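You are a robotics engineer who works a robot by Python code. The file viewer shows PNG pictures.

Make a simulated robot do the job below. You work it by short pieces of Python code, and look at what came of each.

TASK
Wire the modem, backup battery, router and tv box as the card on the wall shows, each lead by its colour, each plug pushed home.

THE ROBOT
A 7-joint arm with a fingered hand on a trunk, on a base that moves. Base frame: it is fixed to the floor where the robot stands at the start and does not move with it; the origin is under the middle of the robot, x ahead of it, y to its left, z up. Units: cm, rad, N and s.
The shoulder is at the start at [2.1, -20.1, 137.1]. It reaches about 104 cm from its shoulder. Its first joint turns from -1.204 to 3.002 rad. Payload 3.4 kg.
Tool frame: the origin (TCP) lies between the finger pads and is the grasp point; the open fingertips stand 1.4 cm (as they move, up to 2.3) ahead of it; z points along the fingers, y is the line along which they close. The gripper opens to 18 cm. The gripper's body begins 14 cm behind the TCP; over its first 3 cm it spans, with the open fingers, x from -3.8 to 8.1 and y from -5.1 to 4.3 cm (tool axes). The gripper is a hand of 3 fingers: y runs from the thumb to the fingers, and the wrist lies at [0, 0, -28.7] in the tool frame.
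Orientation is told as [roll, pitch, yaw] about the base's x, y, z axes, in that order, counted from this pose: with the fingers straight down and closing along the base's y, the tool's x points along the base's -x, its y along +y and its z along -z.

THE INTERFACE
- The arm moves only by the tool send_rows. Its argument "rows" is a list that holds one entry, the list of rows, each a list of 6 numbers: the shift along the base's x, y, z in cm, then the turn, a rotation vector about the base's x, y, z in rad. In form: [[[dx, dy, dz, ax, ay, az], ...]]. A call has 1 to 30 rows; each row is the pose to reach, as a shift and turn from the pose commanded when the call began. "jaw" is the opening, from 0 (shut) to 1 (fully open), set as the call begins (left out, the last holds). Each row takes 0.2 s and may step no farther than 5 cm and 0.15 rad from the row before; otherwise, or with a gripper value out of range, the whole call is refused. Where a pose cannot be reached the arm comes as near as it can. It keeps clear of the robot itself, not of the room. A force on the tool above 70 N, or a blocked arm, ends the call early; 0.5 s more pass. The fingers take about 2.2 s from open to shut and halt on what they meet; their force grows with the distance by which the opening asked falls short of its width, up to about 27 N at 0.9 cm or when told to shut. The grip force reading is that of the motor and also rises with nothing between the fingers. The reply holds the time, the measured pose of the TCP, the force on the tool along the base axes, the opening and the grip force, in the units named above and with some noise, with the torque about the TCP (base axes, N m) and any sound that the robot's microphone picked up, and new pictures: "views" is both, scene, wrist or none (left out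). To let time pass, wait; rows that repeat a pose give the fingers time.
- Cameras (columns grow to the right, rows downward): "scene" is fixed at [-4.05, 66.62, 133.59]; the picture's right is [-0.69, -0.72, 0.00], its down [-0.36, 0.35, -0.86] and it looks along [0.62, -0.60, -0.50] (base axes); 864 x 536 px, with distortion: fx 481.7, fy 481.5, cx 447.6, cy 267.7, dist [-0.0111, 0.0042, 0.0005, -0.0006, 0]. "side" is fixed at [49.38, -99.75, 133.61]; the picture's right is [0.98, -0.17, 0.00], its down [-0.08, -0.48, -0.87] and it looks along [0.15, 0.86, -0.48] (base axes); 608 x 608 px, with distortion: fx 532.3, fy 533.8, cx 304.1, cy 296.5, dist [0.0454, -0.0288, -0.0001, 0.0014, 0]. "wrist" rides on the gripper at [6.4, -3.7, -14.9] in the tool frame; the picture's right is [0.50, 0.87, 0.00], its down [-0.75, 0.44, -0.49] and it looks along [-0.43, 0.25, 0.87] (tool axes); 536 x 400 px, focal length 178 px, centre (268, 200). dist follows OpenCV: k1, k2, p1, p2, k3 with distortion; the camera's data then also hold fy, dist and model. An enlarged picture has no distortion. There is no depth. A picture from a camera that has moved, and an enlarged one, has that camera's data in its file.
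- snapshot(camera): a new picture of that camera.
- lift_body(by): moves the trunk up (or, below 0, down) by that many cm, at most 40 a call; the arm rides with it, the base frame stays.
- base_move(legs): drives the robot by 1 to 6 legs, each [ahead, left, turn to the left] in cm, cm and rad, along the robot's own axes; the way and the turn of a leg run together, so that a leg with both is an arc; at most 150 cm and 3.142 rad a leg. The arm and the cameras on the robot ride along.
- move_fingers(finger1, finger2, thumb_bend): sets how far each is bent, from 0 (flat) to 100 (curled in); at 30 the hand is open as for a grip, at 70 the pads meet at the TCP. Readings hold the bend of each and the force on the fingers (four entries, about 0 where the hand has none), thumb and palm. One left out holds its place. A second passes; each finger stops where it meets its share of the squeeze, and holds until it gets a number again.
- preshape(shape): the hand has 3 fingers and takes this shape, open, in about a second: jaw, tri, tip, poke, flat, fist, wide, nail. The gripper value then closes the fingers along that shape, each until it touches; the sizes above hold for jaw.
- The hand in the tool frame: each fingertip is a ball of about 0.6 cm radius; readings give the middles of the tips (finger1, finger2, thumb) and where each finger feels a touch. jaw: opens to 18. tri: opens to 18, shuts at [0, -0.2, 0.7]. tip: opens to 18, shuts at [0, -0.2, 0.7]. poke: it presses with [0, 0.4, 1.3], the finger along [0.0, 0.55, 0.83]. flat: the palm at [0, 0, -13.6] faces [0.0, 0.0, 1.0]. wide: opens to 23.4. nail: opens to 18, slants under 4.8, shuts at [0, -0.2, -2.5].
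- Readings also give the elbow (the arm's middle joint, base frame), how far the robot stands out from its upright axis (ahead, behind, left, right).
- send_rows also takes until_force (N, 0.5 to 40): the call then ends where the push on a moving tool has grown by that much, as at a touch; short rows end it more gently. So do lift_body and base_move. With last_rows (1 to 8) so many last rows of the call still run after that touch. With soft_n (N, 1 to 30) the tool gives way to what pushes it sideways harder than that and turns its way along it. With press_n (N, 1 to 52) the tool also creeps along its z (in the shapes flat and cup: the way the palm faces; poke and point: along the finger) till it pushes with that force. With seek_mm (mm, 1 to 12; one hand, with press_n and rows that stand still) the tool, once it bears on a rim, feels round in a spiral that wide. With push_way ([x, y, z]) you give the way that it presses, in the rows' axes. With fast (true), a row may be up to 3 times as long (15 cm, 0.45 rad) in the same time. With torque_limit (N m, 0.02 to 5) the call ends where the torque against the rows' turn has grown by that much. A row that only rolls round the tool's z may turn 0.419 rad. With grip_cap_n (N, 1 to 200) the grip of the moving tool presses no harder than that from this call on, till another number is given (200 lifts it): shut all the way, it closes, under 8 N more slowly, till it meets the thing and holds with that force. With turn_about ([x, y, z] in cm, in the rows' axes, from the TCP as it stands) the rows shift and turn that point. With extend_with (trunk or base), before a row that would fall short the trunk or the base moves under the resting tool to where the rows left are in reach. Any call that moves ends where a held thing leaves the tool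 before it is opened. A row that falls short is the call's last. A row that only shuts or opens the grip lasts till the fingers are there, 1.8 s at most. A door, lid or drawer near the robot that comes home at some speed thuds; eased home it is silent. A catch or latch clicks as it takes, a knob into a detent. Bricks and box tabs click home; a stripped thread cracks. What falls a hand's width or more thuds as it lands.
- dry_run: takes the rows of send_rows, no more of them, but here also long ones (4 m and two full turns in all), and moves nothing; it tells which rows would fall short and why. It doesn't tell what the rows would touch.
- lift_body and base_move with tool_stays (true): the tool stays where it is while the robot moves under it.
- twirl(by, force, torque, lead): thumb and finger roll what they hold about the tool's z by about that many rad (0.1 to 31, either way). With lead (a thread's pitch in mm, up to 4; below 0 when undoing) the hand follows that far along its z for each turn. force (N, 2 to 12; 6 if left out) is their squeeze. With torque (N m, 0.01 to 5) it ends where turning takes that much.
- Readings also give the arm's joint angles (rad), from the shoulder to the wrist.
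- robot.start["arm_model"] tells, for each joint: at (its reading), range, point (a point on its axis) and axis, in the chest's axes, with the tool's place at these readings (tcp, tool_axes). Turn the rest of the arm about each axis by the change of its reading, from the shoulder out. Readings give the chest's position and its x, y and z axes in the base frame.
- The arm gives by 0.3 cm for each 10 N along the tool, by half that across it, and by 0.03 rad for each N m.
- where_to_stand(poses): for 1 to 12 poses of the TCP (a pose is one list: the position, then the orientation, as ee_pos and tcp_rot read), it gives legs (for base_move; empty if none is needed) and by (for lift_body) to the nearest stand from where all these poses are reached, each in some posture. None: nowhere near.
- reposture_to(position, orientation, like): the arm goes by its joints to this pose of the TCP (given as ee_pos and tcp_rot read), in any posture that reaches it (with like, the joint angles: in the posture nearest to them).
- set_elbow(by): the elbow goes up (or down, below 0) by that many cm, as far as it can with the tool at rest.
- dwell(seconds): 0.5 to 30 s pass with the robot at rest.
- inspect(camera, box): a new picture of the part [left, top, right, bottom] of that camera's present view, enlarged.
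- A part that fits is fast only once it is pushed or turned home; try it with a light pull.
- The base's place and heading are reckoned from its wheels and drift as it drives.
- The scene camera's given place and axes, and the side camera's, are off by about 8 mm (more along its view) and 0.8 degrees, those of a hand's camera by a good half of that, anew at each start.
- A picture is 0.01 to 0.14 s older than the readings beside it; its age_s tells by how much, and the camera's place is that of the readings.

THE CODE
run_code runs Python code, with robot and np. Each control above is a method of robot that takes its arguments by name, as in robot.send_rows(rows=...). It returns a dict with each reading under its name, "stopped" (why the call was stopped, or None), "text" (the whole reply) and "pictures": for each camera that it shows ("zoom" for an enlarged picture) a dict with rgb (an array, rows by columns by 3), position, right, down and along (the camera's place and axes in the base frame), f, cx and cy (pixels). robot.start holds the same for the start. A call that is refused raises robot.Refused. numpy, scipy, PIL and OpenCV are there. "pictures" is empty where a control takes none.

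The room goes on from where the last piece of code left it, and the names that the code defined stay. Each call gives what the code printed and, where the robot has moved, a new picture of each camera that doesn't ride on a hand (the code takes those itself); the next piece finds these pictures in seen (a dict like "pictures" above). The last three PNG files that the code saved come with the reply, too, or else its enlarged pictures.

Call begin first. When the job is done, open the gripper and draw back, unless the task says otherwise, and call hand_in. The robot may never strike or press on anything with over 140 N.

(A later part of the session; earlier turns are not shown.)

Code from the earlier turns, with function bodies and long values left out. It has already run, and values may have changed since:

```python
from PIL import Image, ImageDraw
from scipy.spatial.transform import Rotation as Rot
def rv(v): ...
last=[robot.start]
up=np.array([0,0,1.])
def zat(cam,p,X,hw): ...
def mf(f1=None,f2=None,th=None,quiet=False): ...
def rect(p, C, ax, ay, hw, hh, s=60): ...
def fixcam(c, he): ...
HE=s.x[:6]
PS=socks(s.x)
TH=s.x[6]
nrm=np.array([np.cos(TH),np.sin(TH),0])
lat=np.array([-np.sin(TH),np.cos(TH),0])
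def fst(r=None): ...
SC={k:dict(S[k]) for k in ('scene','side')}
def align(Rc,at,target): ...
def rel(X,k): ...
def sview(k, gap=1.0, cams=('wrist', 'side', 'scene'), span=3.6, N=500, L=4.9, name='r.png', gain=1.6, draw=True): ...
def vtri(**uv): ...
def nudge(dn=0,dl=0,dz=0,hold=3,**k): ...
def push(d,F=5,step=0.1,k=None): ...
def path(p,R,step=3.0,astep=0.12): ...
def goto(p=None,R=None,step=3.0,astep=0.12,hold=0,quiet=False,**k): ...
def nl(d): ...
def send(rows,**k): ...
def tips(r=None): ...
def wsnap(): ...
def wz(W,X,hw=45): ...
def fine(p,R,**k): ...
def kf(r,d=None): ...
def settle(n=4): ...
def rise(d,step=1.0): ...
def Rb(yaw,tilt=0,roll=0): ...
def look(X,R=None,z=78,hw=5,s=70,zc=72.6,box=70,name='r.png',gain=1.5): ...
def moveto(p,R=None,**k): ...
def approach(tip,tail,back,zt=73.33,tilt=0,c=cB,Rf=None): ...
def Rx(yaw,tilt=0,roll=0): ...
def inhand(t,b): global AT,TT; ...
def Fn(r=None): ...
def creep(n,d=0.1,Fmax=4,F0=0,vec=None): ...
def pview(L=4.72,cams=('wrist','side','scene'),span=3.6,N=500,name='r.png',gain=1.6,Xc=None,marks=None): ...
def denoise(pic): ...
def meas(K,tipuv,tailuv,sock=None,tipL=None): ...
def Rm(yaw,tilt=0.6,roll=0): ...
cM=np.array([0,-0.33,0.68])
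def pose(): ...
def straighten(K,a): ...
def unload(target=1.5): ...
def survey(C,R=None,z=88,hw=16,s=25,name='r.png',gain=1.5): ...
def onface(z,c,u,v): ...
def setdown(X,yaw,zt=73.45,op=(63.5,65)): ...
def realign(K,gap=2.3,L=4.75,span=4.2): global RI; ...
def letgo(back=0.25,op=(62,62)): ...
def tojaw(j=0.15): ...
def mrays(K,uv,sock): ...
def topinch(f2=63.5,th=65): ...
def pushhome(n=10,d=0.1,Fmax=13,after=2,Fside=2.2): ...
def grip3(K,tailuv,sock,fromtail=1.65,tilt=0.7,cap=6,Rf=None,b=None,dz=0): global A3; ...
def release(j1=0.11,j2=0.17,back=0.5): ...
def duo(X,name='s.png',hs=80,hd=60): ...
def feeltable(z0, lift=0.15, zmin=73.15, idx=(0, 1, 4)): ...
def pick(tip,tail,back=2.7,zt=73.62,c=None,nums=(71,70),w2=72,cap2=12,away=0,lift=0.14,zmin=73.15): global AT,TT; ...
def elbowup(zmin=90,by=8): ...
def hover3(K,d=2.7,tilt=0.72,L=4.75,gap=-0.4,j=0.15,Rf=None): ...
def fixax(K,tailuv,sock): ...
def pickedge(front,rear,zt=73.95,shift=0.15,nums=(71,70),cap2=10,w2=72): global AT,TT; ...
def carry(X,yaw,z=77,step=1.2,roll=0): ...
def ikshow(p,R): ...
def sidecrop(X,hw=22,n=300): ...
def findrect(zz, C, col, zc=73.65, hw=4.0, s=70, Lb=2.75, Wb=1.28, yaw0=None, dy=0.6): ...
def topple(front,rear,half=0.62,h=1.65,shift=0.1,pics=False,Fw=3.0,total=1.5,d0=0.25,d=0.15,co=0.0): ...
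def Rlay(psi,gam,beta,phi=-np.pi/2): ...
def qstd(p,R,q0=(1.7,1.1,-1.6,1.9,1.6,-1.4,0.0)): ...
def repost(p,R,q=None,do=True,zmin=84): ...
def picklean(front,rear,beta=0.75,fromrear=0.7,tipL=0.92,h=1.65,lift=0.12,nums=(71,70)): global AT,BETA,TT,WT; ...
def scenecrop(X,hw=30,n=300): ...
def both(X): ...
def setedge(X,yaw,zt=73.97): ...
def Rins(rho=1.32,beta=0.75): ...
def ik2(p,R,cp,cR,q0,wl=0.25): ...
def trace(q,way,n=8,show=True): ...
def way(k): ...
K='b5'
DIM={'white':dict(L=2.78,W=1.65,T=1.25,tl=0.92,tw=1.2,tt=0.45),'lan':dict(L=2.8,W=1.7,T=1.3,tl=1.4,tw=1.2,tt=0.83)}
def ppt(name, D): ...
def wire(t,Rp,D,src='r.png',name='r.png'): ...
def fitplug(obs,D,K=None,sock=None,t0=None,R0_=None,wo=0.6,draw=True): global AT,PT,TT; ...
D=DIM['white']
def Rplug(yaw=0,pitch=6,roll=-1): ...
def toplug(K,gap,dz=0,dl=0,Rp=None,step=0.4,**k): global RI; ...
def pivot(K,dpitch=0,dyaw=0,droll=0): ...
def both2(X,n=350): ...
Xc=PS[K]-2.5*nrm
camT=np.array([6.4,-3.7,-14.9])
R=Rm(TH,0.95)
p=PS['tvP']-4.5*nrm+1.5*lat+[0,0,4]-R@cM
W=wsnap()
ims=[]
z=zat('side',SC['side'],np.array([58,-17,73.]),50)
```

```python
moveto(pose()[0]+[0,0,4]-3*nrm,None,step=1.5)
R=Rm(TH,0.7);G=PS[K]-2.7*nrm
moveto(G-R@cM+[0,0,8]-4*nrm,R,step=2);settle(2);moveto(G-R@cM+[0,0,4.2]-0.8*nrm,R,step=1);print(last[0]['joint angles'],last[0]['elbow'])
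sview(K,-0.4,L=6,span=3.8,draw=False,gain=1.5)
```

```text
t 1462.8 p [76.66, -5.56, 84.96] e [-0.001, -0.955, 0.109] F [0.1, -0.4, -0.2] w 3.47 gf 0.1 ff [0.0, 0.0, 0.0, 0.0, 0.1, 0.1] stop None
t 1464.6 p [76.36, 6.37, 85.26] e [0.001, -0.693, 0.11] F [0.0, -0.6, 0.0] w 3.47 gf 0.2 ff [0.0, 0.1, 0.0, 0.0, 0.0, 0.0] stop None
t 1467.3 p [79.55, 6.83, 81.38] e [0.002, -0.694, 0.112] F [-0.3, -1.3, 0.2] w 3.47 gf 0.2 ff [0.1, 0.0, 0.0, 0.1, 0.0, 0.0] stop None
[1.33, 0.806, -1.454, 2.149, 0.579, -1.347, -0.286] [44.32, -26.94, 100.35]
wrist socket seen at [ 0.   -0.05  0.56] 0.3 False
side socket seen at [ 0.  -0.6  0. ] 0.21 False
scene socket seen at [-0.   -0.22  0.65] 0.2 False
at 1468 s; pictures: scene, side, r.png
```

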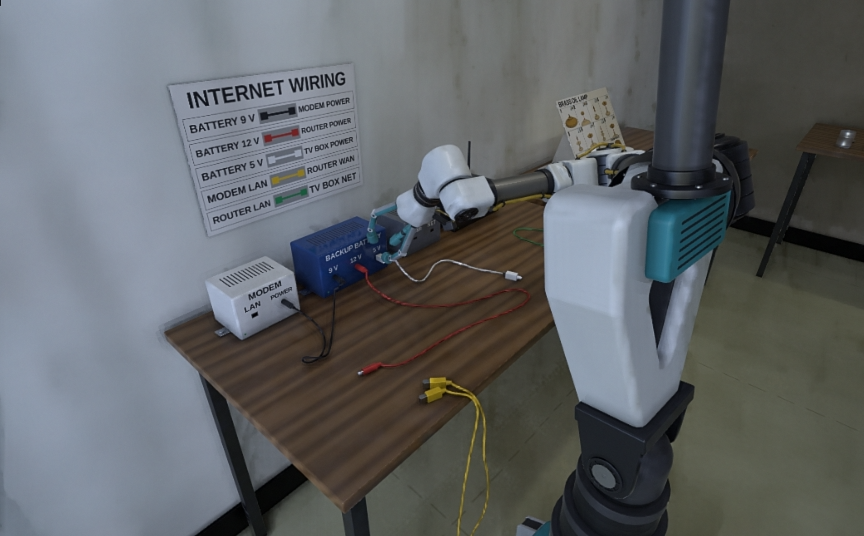

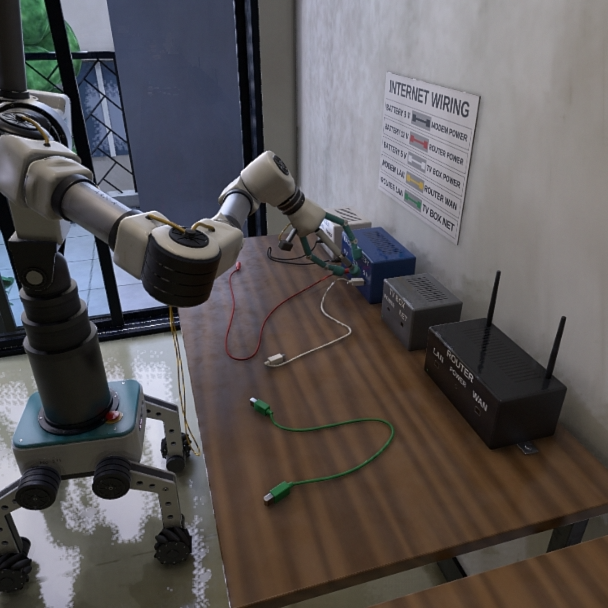

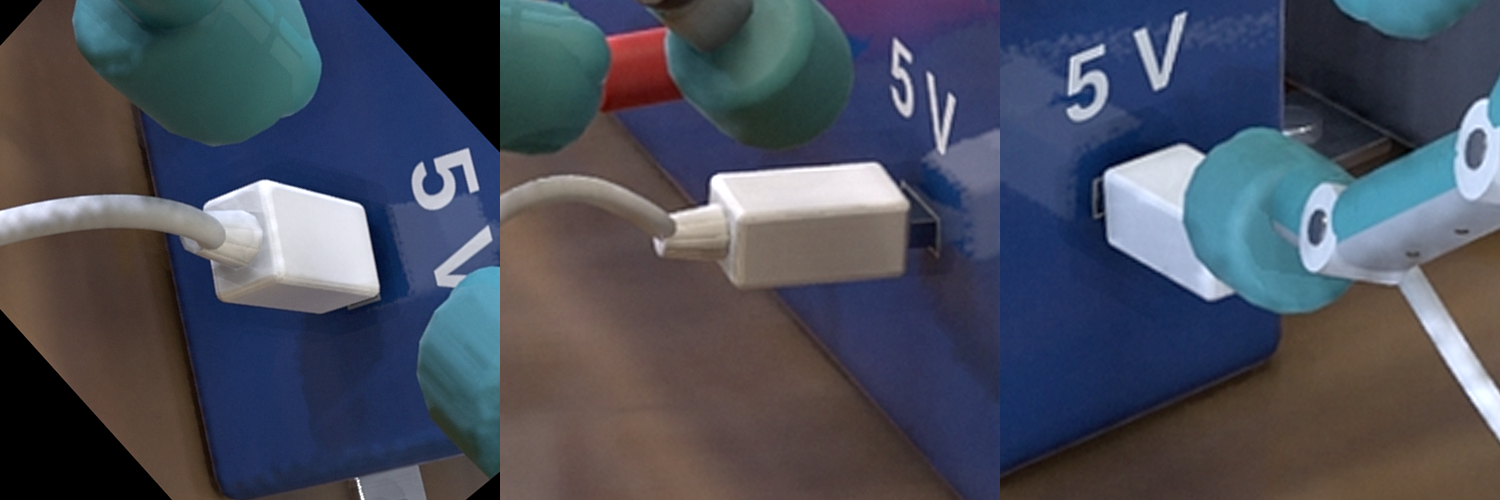

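```python
t,Rp=fitplug(dict(wrist=dict(flt=(362,204),frt=(380,287),frb=(325,314),rrb=(217,302),rrt=(277,277),rlt=(266,180),rlb=(203,206),tail=(200,236)),
  side=dict(frt=(909,200),frb=(905,274),rrb=(737,289),rrt=(739,214),rlt=(713,172),flt=(880,161),tail=(662,240)),
  scene=dict(flt=(1105,171),flb=(1108,247),rlb=(1211,302),frt=(1186,143))),D,K,sock=dict(side=(920,220)),t0=PS[K])
cF=np.array([0,-0.5,0.7])
def hoverflat(t,Rp,D,fromrear=0.75,tilt=0.6,dz=-0.1,Rf=None):
    Rf=Rf or Rm
    a=Rp[:,0];G=t-(D['tl']+D['L']-fromrear)*a+[0,0,dz];R=rv(np.cross(nrm,a))@Rf(TH,tilt)
    moveto(G-R@cF+[0,0,3]-0.4*nrm,R,step=0.7,astep=0.08);moveto(G-R@cF,R,step=0.4,hold=1);fst()
hoverflat(t,Rp,D)
sview(K,-0.4,L=6,span=3.8,draw=False,gain=1.5)
```

```text
tip [ 0.51 -0.06  0.08] yaw,pitch(down+),roll(left up+) [-5.    3.03 -1.55] rms 2.9 offs [-3. 13.  0. -0. -0.  4.]
in hand TT [-0.44 -0.43  6.41] a [-0.73 -0.09  0.68] n [-0.68  0.02 -0.73]
t 1469.8 p [80.33, 7.12, 80.32] e [-0.005, -0.548, 0.021] F [-0.1, 0.0, 1.0] w 3.51 gf 0.1 ff [0.1, 0.2, 0.0, 0.0, 0.0, 0.0] stop None
t 1472.2 p [80.33, 7.38, 77.47] e [-0.001, -0.564, 0.025] F [-10.3, -1.1, 2.0] w 3.33 gf 0.0 ff [0.0, 9.8, 0.0, 0.0, 0.1, 0.1] stop None
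   [62.0, 63.0, 62.0] [[2.07, 1.23, 0.74], [-1.77, 1.22, 0.73], [0.03, -2.46, 0.81]] [0.0, 9.8, 0.0, 0.0, 0.1, 0.1] [None, [-4.5, 2.45, -1.74], None] F [-10.3, -1.1, 2.0] [80.33, 7.38, 77.47]
wrist socket seen at [ 0.   -0.17  0.74] 0.28 False
side socket seen at [ 0.   -0.6   0.01] 0.16 False
scene socket seen at [-0.   -0.28  0.66] 0.35 False
at 1473 s; pictures: scene, side, w.png, r.png
```

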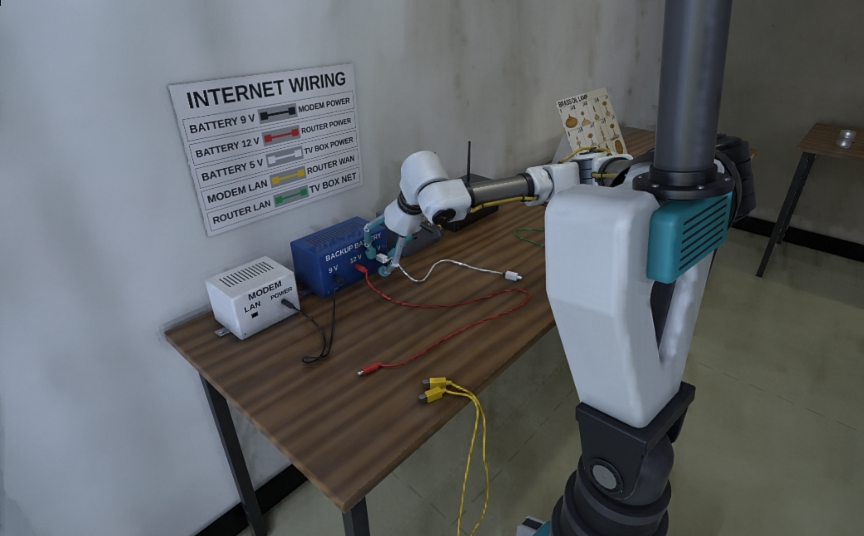

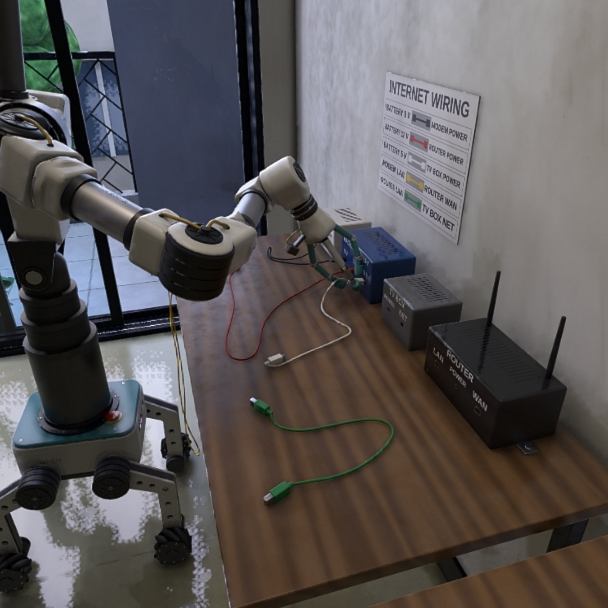

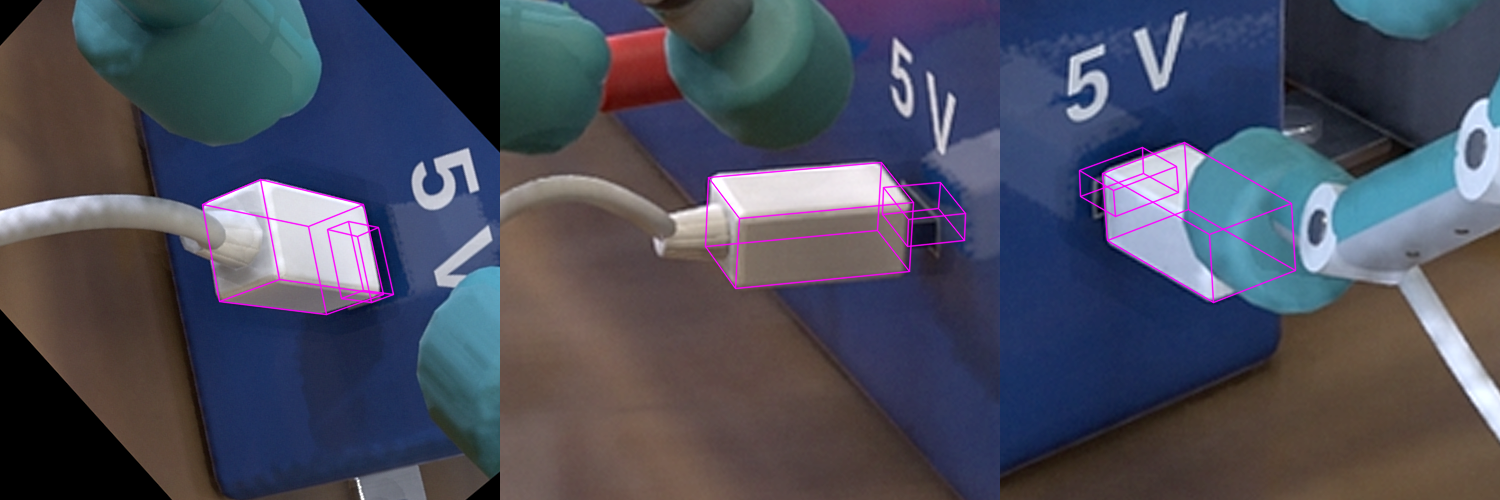

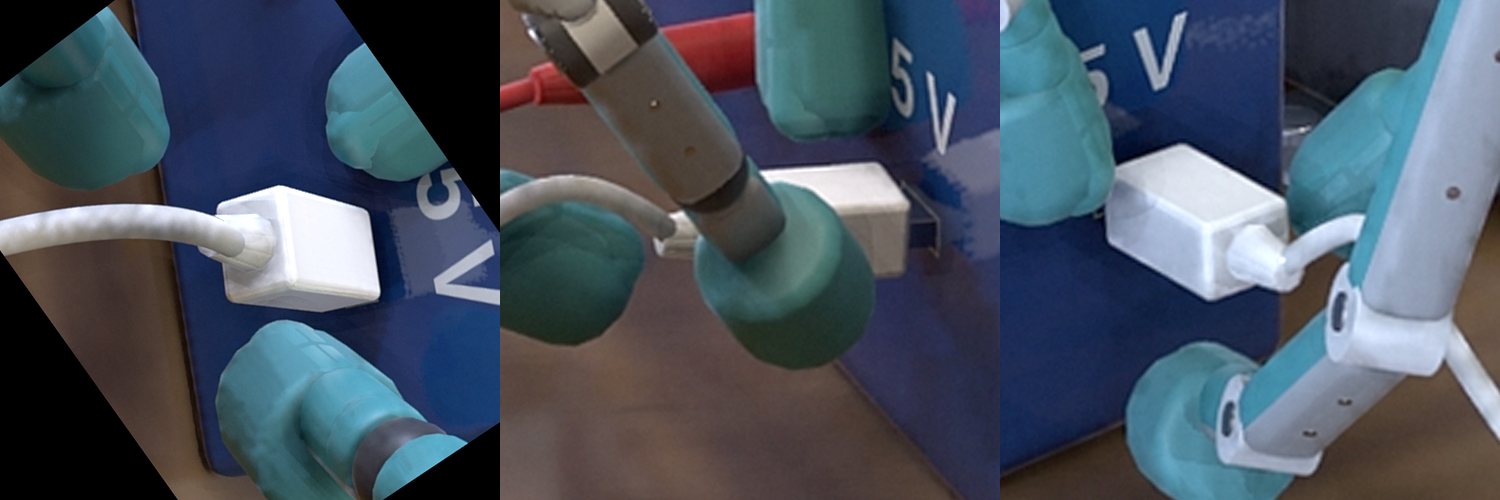

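```python
moveto(pose()[0]-0.7*nrm,None,step=0.35);fst()
a=Rp[:,0];G=t-(D['tl']+D['L']-0.55)*a+[0,0,-0.15];R=rv(np.cross(nrm,a))@Rm(TH,0.78)
moveto(G-R@cF-0.25*nrm,R,step=0.3,astep=0.05);fst()
r=send([[0]*6]*3,jaw=0.16);fst()
moveto(G-R@cF,R,step=0.2,hold=1);fst()
r=send([[0]*6]*4,jaw=0.0,grip_cap_n=6);fst();print(Fn())
sview(K,-0.4,L=6,span=3.8,draw=False,gain=1.5)
```

```text
t 1474.0 p [79.8, 7.22, 77.2] e [-0.007, -0.552, 0.029] F [-4.2, -0.7, -1.0] w 3.64 gf 0.0 ff [0.0, 4.4, 0.0, 0.0, 0.0, 0.1] stop None
   [62.0, 60.0, 62.0] [[2.07, 1.23, 0.74], [-2.58, 1.35, 0.77], [0.03, -2.46, 0.81]] [0.0, 4.4, 0.0, 0.0, 0.0, 0.1] [None, [-5.14, 2.61, -1.9], None] F [-4.2, -0.7, -1.0] [79.8, 7.22, 77.2]
t 1475.4 p [80.16, 7.0, 77.21] e [0.001, -0.728, 0.018] F [-0.7, -0.3, 0.0] w 3.48 gf 0.0 ff [0.0, 0.0, 0.0, 0.1, 0.0, 0.0] stop None
   [62.0, 62.0, 62.0] [[2.07, 1.23, 0.74], [-2.18, 1.21, 0.83], [0.03, -2.46, 0.81]] [0.0, 0.0, 0.0, 0.1, 0.0, 0.0] None F [-0.7, -0.3, 0.0] [80.16, 7.0, 77.21]
   [64.0, 64.0, 63.0] [[1.67, 0.94, 0.73], [-1.67, 1.06, 0.7], [-0.02, -2.09, 0.69]] [0.0, 0.0, 0.0, 0.0, 0.0, 0.0] None F [0.3, 0.1, -0.3] [80.14, 7.02, 77.18]
t 1477.5 p [80.4, 7.25, 77.19] e [0.001, -0.728, 0.018] F [-0.2, 0.5, -0.2] w 3.06 gf 0.0 ff [0.0, 0.1, 0.0, 0.1, 0.1, 0.0] stop None
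   [64.0, 64.0, 63.0] [[1.76, 1.07, 0.77], [-1.8, 0.93, 0.69], [-0.02, -2.09, 0.69]] [0.0, 0.1, 0.0, 0.1, 0.1, 0.0] None F [-0.2, 0.5, -0.2] [80.4, 7.25, 77.19]
   [67.0, 67.0, 64.0] [[1.13, 0.63, 0.76], [-0.99, 0.68, 0.71], [0.03, -1.73, 0.77]] [3.2, 2.6, 0.0, 0.1, 4.2, 0.0] [[0.88, 0.3, 0.85], [-0.93, 0.26, 0.76], [0.03, -1.3, 0.7]] F [-0.5, 0.1, 0.3] [80.42, 7.24, 77.16]
[-0.24 -0.25 -0.07]
wrist socket seen at [ 0.   -0.01  0.62] 0.43 False
side socket seen at [ 0.   -0.44  0.01] 0.2 False
scene socket seen at [ 0.   -0.6   0.55] 0.19 False
at 1480 s; pictures: scene, side, r.png
```

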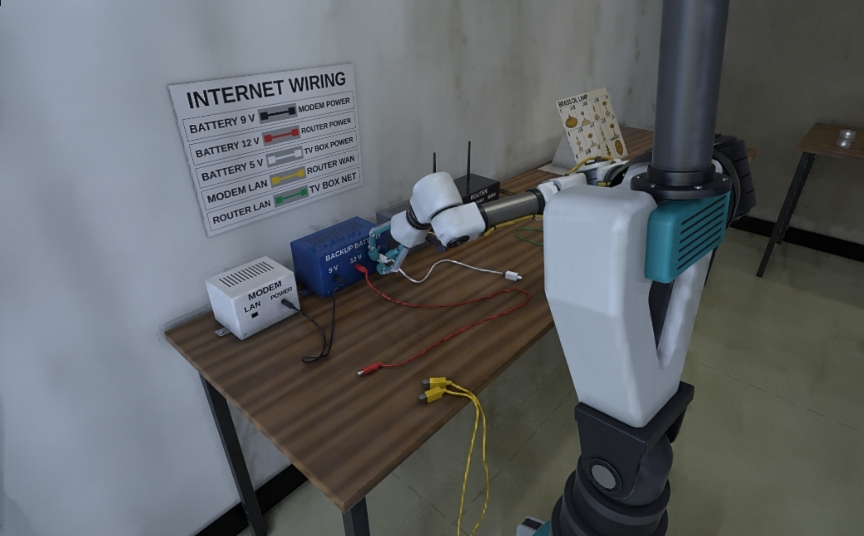

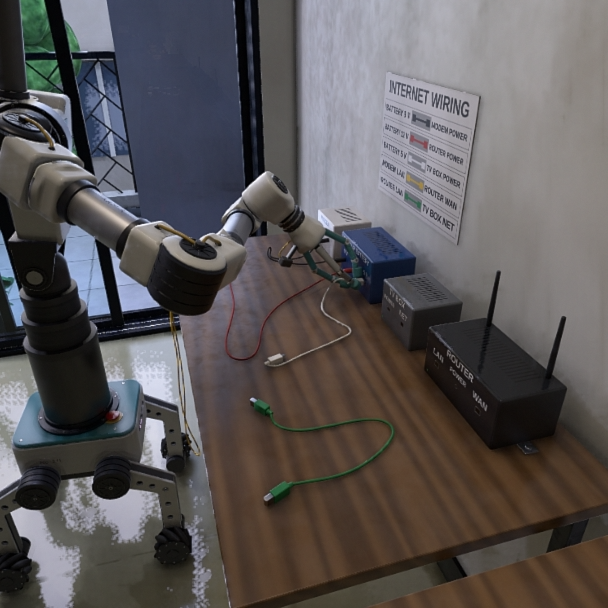

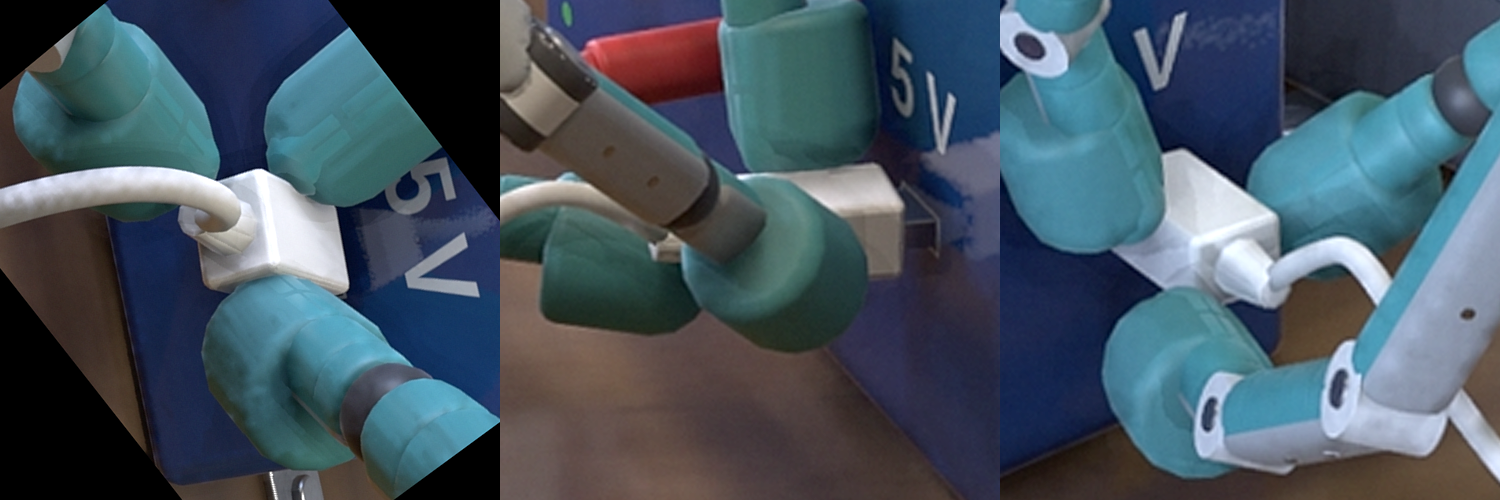

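```python
pivot(K,dyaw=4.5,dpitch=-2.5);print(Fn())
send([[0]*6]*3,grip_cap_n=12);fst();print(Fn())
send([[0]*6]*3,grip_cap_n=20);fst();print(Fn())
sview(K,-0.4,L=5,span=3.0,draw=False,gain=1.5)
```

```text
t 1481.4 p [80.37, 6.92, 77.03] e [0.0, -0.767, 0.098] F [0.1, 1.1, -0.3] w 1.95 gf 6.1 ff [4.0, 4.1, 0.1, 0.0, 5.9, 0.0] stop None
[-0.42  0.6   0.12]
   [68.0, 68.0, 65.0] [[1.01, 0.72, 0.54], [-0.9, 0.56, 0.6], [0.03, -1.73, 0.77]] [8.2, 8.4, 0.0, 0.0, 12.7, 0.0] [[0.86, 0.26, 0.72], [-0.81, 0.36, 0.65], [0.03, -1.36, 0.7]] F [1.0, 1.6, -0.2] [80.37, 6.92, 77.02]
[0.19 1.1  0.19]
   [71.0, 70.0, 64.0] [[0.26, 0.47, 0.42], [-0.61, 0.45, 0.43], [0.01, -1.75, 0.65]] [14.9, 14.4, 0.1, 0.0, 22.8, 0.0] [[0.26, 0.19, 0.66], [-0.59, 0.28, 0.61], [-0.09, -1.38, 0.53]] F [2.1, 1.3, 0.9] [80.42, 6.91, 77.01]
[1.5  0.59 0.12]
wrist socket seen at [ 0.   -0.07  0.62] 0.38 False
side socket seen at [ 0.   -0.6   0.01] 0.17 False
scene socket seen at [-0.    0.59  0.78] 0.27 False
at 1484 s; pictures: scene, side, r.png
```

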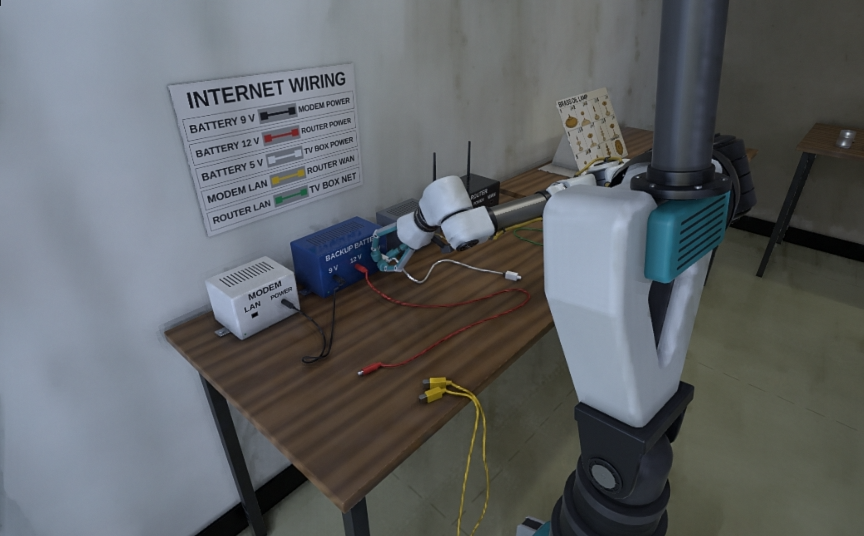

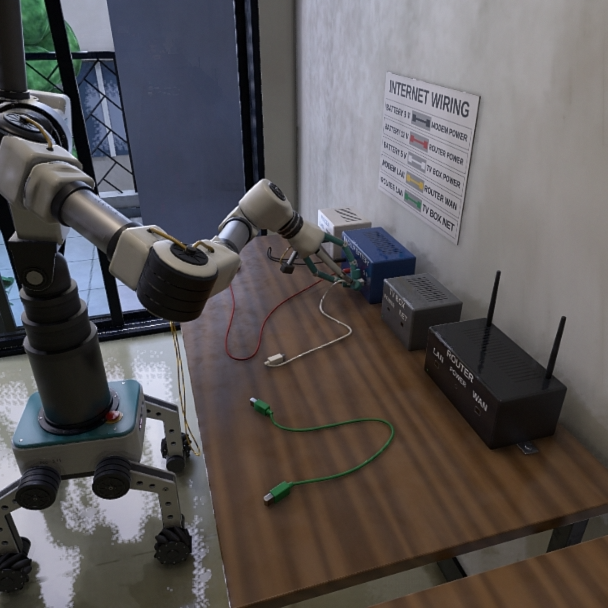

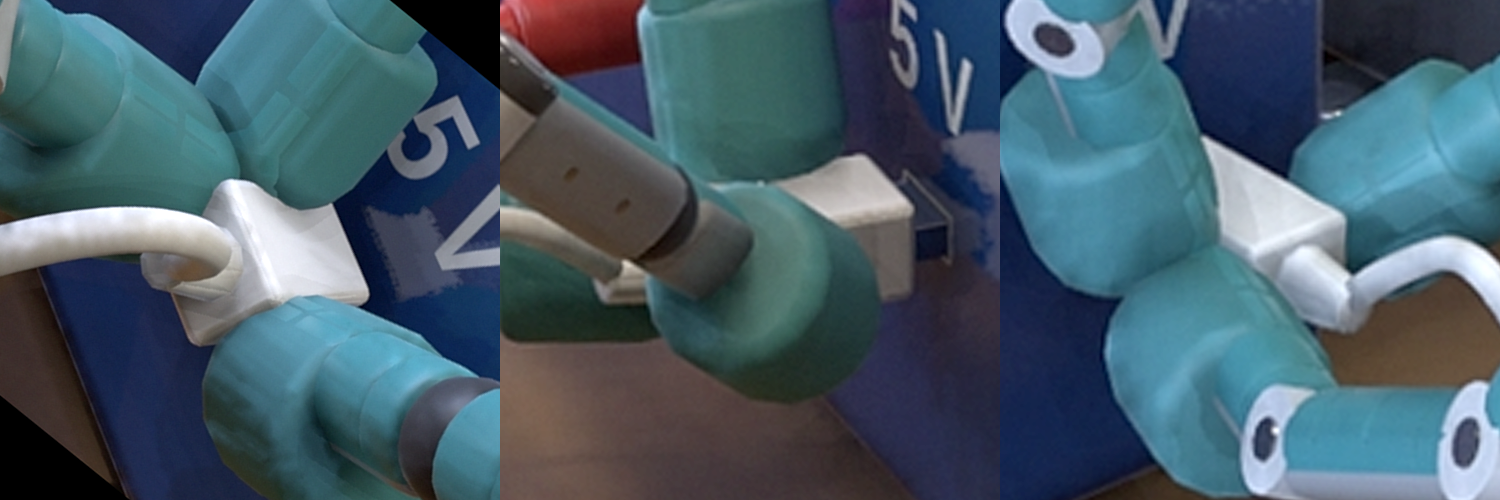

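```python
t,Rp=fitplug(dict(wrist=dict(flt=(333,203),frt=(368,299),rrt=(275,300),rrb=(200,346),rlt=(237,180),tail=(165,262)),
  side=dict(frt=(914,210),frb=(911,295),flt=(865,153),tail=(608,282)),
  scene=dict(rrt=(1344,215),rlt=(1265,252),tail=(1343,310))),D,K,sock=dict(side=(927,217)),t0=PS[K])
```

```text
tip [ 0.47 -0.06  0.06] yaw,pitch(down+),roll(left up+) [-1.03 -1.31  2.32] rms 5.0 offs [ 1. 11. -0. -0. -4. -2.]
in hand TT [-2.32 -0.53  2.77] a [-0.74 -0.01  0.68] n [-0.68 -0.04 -0.74]
at 1484 s; pictures: w.png
```

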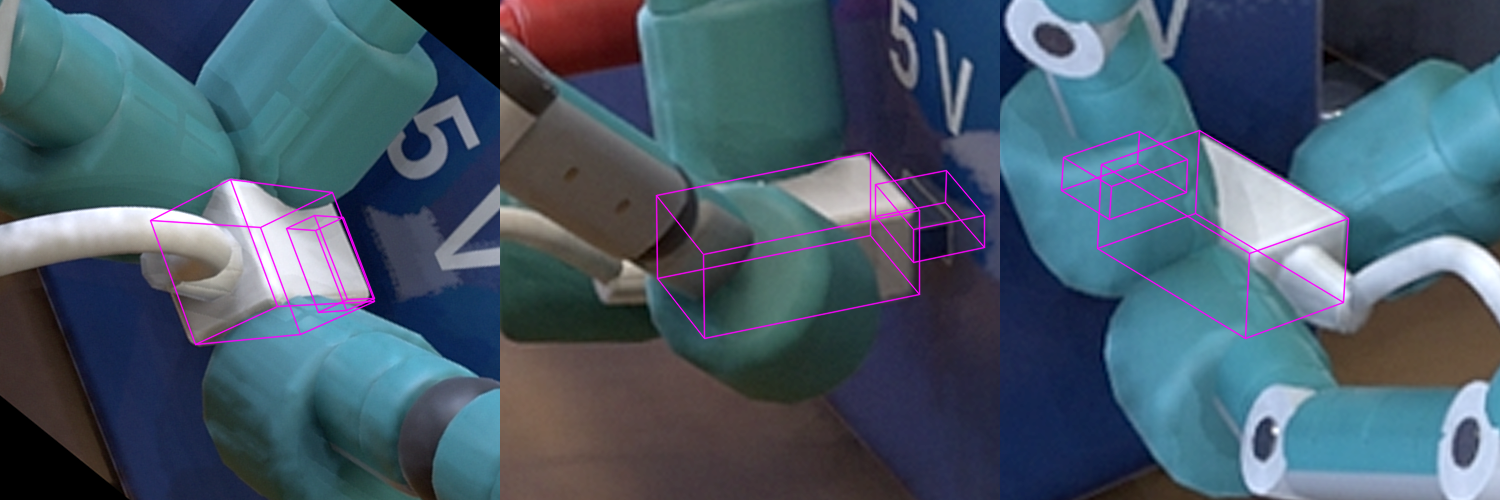

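```python
pivot(K,dyaw=0.8,dpitch=1.0,droll=-2.0);print(Fn())
sn=pushhome(n=16,Fmax=17,after=2,Fside=4)
print(last[0]['touch'])
sview(K,-0.4,L=5,span=3.0,draw=False,gain=1.5)
```

```text
t 1485.0 p [80.37, 6.94, 77.11] e [-0.043, -0.751, 0.144] F [0.6, 2.0, -0.7] w 1.98 gf 20.0 ff [15.2, 14.6, 0.0, 0.1, 24.6, 0.0] stop None
[ 0.06  1.63 -0.02]
0.1 F [ 0.23  1.97 -0.07] [[-0.69, 0.43, 0.44], [-0.03, -1.85, 0.63]] [15.1, 14.8, 24.6]  
0.2 F [-3.    2.45 -0.33] [[-0.54, 0.38, 0.51], [-0.03, -1.85, 0.63]] [15.0, 15.0, 25.0]  
0.3 F [-2.74  1.35  0.64] [[-0.54, 0.38, 0.51], [-0.03, -1.85, 0.63]] [14.7, 15.2, 25.1]  
0.4 F [-6.03  1.57  0.3 ] [[-0.54, 0.38, 0.51], [-0.03, -1.85, 0.63]] [14.4, 15.9, 25.7]  
0.5 F [-7.52  1.63  0.64] [[-0.45, 0.34, 0.49], [-0.03, -1.85, 0.63]] [14.5, 16.2, 25.9]  
0.6 F [-9.4   0.73  1.09] [[-0.45, 0.34, 0.49], [-0.03, -1.85, 0.63]] [14.0, 15.8, 26.0]  
0.7 F [-10.     1.15   0.82] [[-0.45, 0.34, 0.49], [-0.03, -1.85, 0.63]] [14.1, 16.0, 25.8]  
0.8 F [-11.81   0.24   0.87] [[-0.45, 0.34, 0.49], [-0.03, -1.85, 0.63]] [14.2, 15.8, 26.3]  
0.9 F [-14.05   0.83   1.16] [[-0.42, 0.42, 0.39], [-0.03, -1.85, 0.63]] [14.4, 16.1, 26.4]  
1.0 F [-15.44   0.28   1.36] [[-0.42, 0.42, 0.39], [-0.03, -1.85, 0.63]] [14.7, 16.2, 27.1]  
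1.1 F [-16.74   0.41   0.91] [[-0.42, 0.42, 0.39], [-0.03, -1.85, 0.63]] [15.1, 16.8, 27.2]  
1.2 F [-17.23   0.93   1.3 ] [[-0.42, 0.42, 0.39], [-0.03, -1.85, 0.63]] [15.6, 16.8, 27.5]  
[[0.56, 0.04, 0.49], [-0.25, 0.06, 0.7], [0.03, -1.6, 0.61]]
wrist socket seen at [-0.   -0.11  0.57] 0.33 False
side socket seen at [-0.    0.52 -0.35] 0.19 False
scene socket seen at [-0.    0.6   0.73] 0.29 False
at 1494 s; pictures: scene, side, r.png
```

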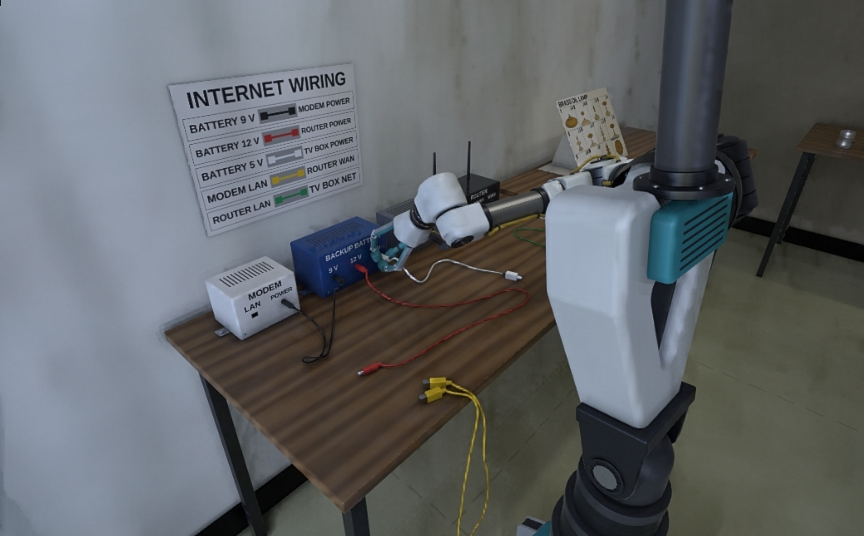

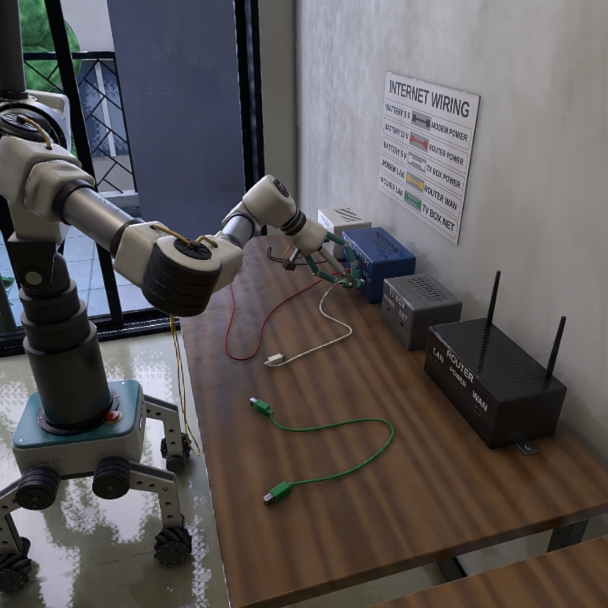

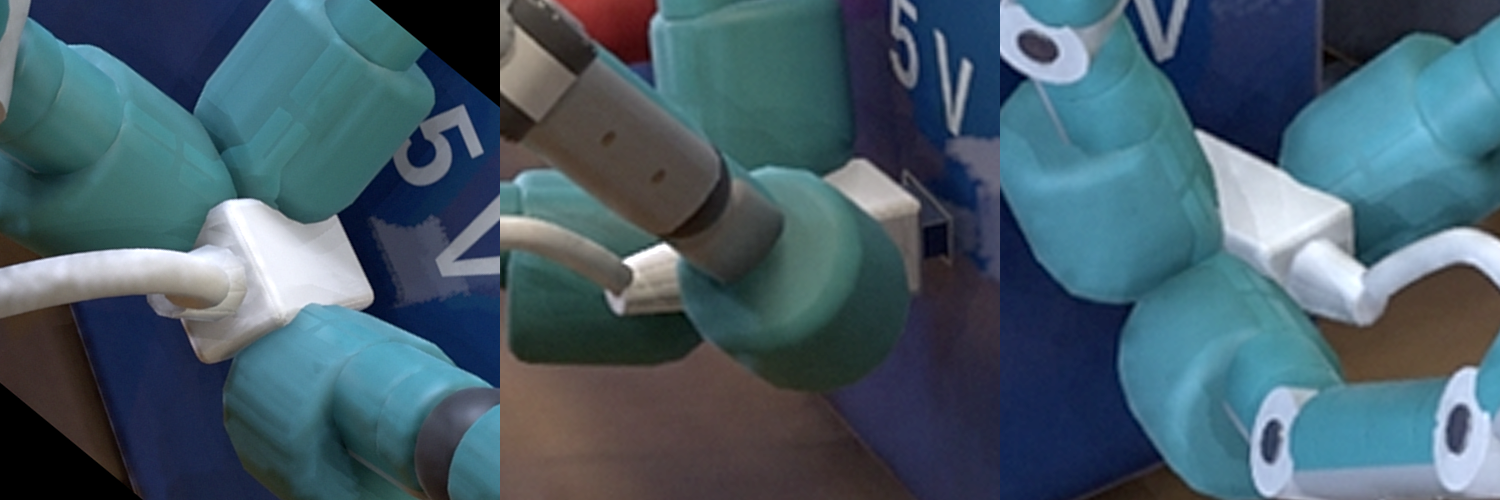

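```python
t,Rp=fitplug(dict(wrist=dict(flt=(338,208),frt=(374,303),rrt=(283,318),rrb=(207,362),rlt=(243,198),tail=(172,298)),
  side=dict(frt=(920,204),frb=(917,290),flt=(861,158),tail=(620,290)),
  scene=dict(rrt=(1352,207),rlt=(1272,252),tail=(1372,303))),D,K,sock=dict(side=(927,217)),t0=PS[K])
e=Rot.from_matrix(rv([0,0,-TH])@Rp).as_euler('ZYX',degrees=True)
def piv(K,dyaw=0,dpitch=0,droll=0,dn=0,n=4,lab=''):
    w=np.radians(dpitch)*lat+np.radians(dyaw)*up+np.radians(droll)*nrm;Rc=rv(w);p,R=pose();C=PS[K]+0.2*nrm;dp=C+Rc@(p-C)-p+dn*nrm
    r=send([list(map(float,np.r_[dp,w]*0.5))]+[list(map(float,np.r_[dp,w]))]*n);snd=[l for l in r['text'].split('\n') if 'heard' in l]
    print(lab,(dyaw,dpitch,droll,dn),Fn(),r['stopped'] or '',snd or '');return bool(snd)
for s in range(3): 
    if piv(K,*(round(float(-x/3),1) for x in e)): break
```

```text
tip [0.48 0.04 0.05] yaw,pitch(down+),roll(left up+) [ 4.14 -0.89  0.49] rms 4.7 offs [ 1. 14. -0. -0. -1.  1.]
in hand TT [-1.94 -0.5   2.3 ] a [-0.75  0.07  0.66] n [-0.67 -0.04 -0.75]
 (-1.4, 0.3, -0.2, 0) [-14.5   -2.33   1.03]  
 (-1.4, 0.3, -0.2, 0) [-13.39  -3.05   1.51]  
 (-1.4, 0.3, -0.2, 0) [-13.81  -2.37   1.32]
at 1498 s; pictures: scene, side, w.png
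```

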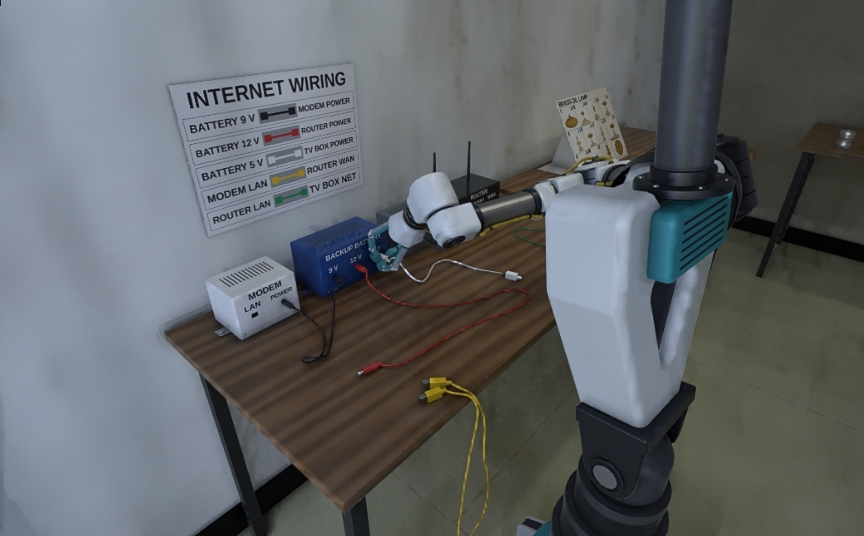

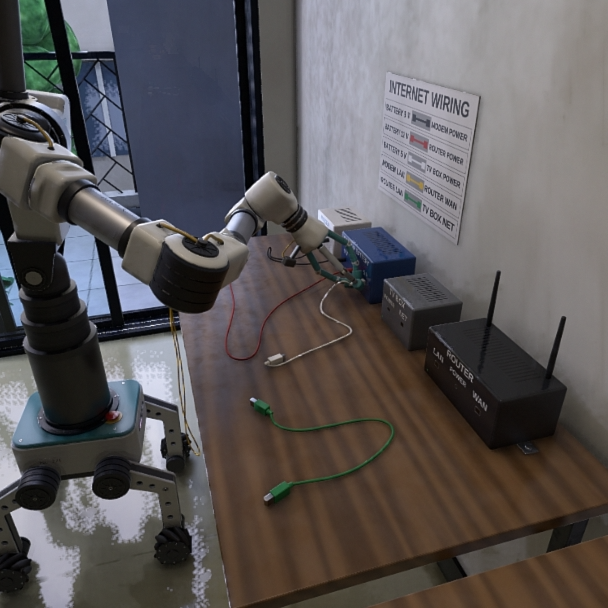

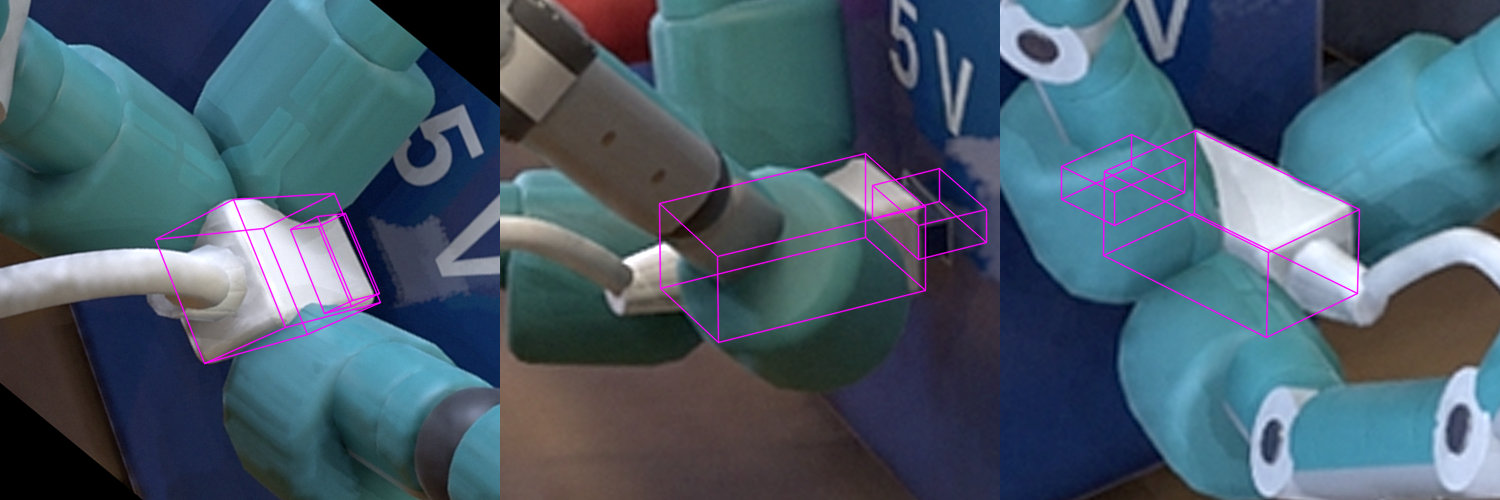

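```python
piv(K,1.5,0,0,0.1,lab='yaw')
done=False
for ax in (1,2,0):
    for s in (2,2,-2,-2,-2,-2,2,2):
        v=[0,0,0];v[ax]=s
        if piv(K,*v,n=3,lab='ypr'[ax]): done=True;break
    if done: break
print(last[0]['fingertips'],last[0]['finger forces'])
sview(K,-0.4,L=5,span=3.0,draw=False,gain=1.5)
```

```text
yaw (1.5, 0, 0, 0.1) [-14.33  -3.46   0.98]  
p (0, 2, 0, 0) [-13.54  -2.81  -0.86]  
p (0, 2, 0, 0) [-11.73  -2.22  -0.86]  
p (0, -2, 0, 0) [-13.06  -2.17   0.39]  
p (0, -2, 0, 0) [-10.52  -2.12  -0.11]  ['heard: snap']
[[0.55, 0.36, 0.51], [-0.09, 0.45, 0.3], [-0.06, -1.87, 0.57]] [22.2, 0.1, 0.1, 0.1, 22.2, 0.1]
wrist socket seen at [0.   0.15 0.74] 0.32 False
side socket seen at [ 0.   -0.6   0.18] 0.19 False
scene socket seen at [-0.   -0.55 -0.8 ] 0.17 False
at 1503 s; pictures: scene, side, r.png
```

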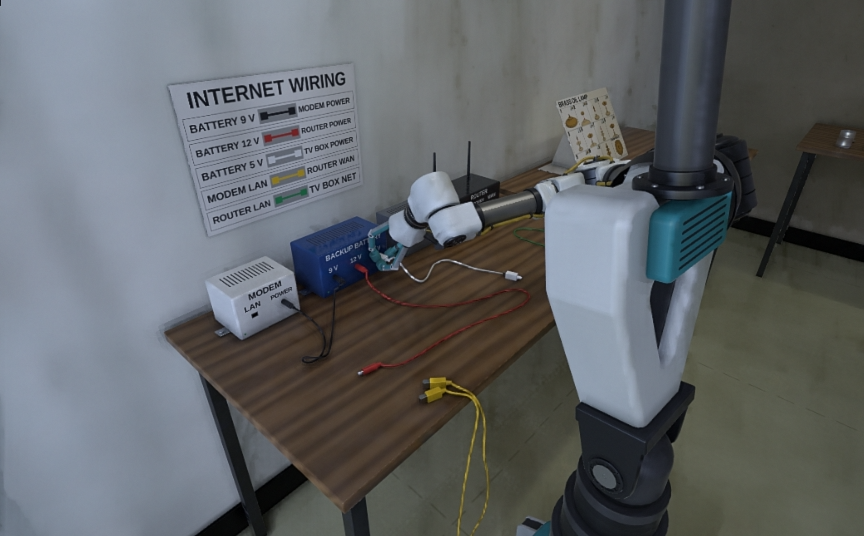

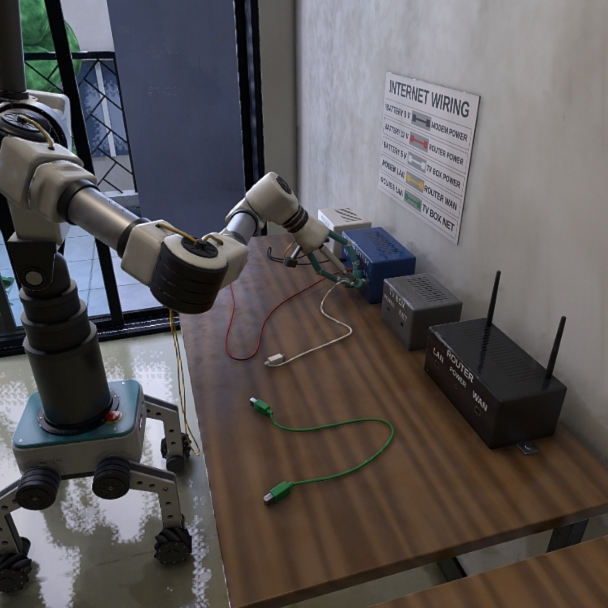

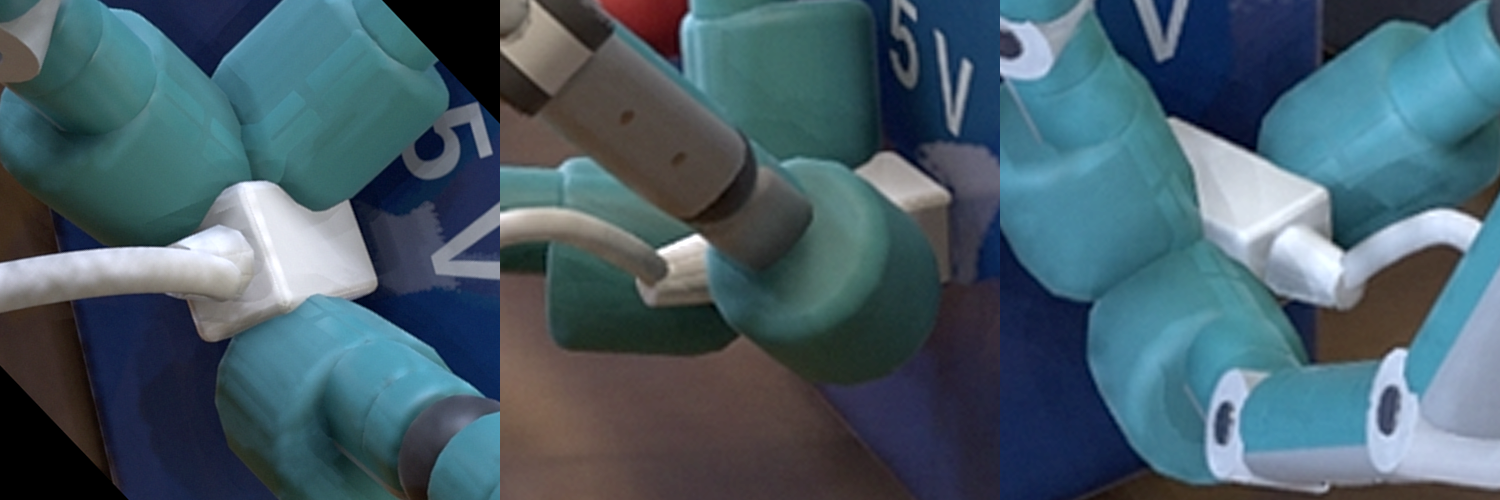

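```python
import inspect
print(pose(),K)
```

```text
(array([80.87,  7.1 , 77.1 ]), array([[-0.75, -0.06,  0.66],
       [-0.07,  1.  ,  0.01],
       [-0.66, -0.04, -0.75]])) b5
at 1503 s; pictures: none, as the robot has not moved
```

```python
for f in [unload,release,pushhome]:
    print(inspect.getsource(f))
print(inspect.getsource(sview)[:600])
print(Fn(),DIM)
sview('b5',draw=False)
```

```text
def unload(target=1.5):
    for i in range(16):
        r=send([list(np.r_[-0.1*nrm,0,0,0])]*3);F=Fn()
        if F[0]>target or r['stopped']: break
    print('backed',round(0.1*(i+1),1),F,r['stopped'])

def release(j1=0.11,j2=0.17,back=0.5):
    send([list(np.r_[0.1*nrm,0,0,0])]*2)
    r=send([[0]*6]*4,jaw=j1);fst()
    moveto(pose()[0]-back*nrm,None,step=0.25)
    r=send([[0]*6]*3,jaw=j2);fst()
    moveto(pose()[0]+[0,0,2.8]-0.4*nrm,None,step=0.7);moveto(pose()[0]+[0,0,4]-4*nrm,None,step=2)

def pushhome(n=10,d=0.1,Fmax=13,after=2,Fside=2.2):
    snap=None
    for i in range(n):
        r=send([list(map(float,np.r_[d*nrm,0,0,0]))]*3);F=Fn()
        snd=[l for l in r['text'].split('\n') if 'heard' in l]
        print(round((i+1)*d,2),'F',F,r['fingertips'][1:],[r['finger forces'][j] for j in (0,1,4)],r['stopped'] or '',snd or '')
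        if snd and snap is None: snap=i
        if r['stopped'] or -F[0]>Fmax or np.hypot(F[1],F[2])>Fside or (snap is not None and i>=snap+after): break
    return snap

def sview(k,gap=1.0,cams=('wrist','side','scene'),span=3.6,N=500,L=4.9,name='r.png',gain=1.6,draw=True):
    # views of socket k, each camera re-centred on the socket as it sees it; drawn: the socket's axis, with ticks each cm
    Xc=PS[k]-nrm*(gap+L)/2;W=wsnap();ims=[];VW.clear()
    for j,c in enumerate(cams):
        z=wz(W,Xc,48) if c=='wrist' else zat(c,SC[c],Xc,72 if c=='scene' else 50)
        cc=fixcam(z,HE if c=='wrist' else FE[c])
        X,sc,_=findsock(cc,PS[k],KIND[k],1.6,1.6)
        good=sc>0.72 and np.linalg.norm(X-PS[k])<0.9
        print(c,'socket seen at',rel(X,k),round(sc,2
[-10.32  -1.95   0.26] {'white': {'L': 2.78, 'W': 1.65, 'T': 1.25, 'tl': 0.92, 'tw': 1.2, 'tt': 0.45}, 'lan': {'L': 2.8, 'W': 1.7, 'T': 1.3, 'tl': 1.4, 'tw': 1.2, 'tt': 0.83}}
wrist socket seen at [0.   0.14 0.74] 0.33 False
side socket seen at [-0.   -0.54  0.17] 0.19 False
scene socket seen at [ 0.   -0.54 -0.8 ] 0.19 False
at 1503 s; pictures: scene, side, r.png
```

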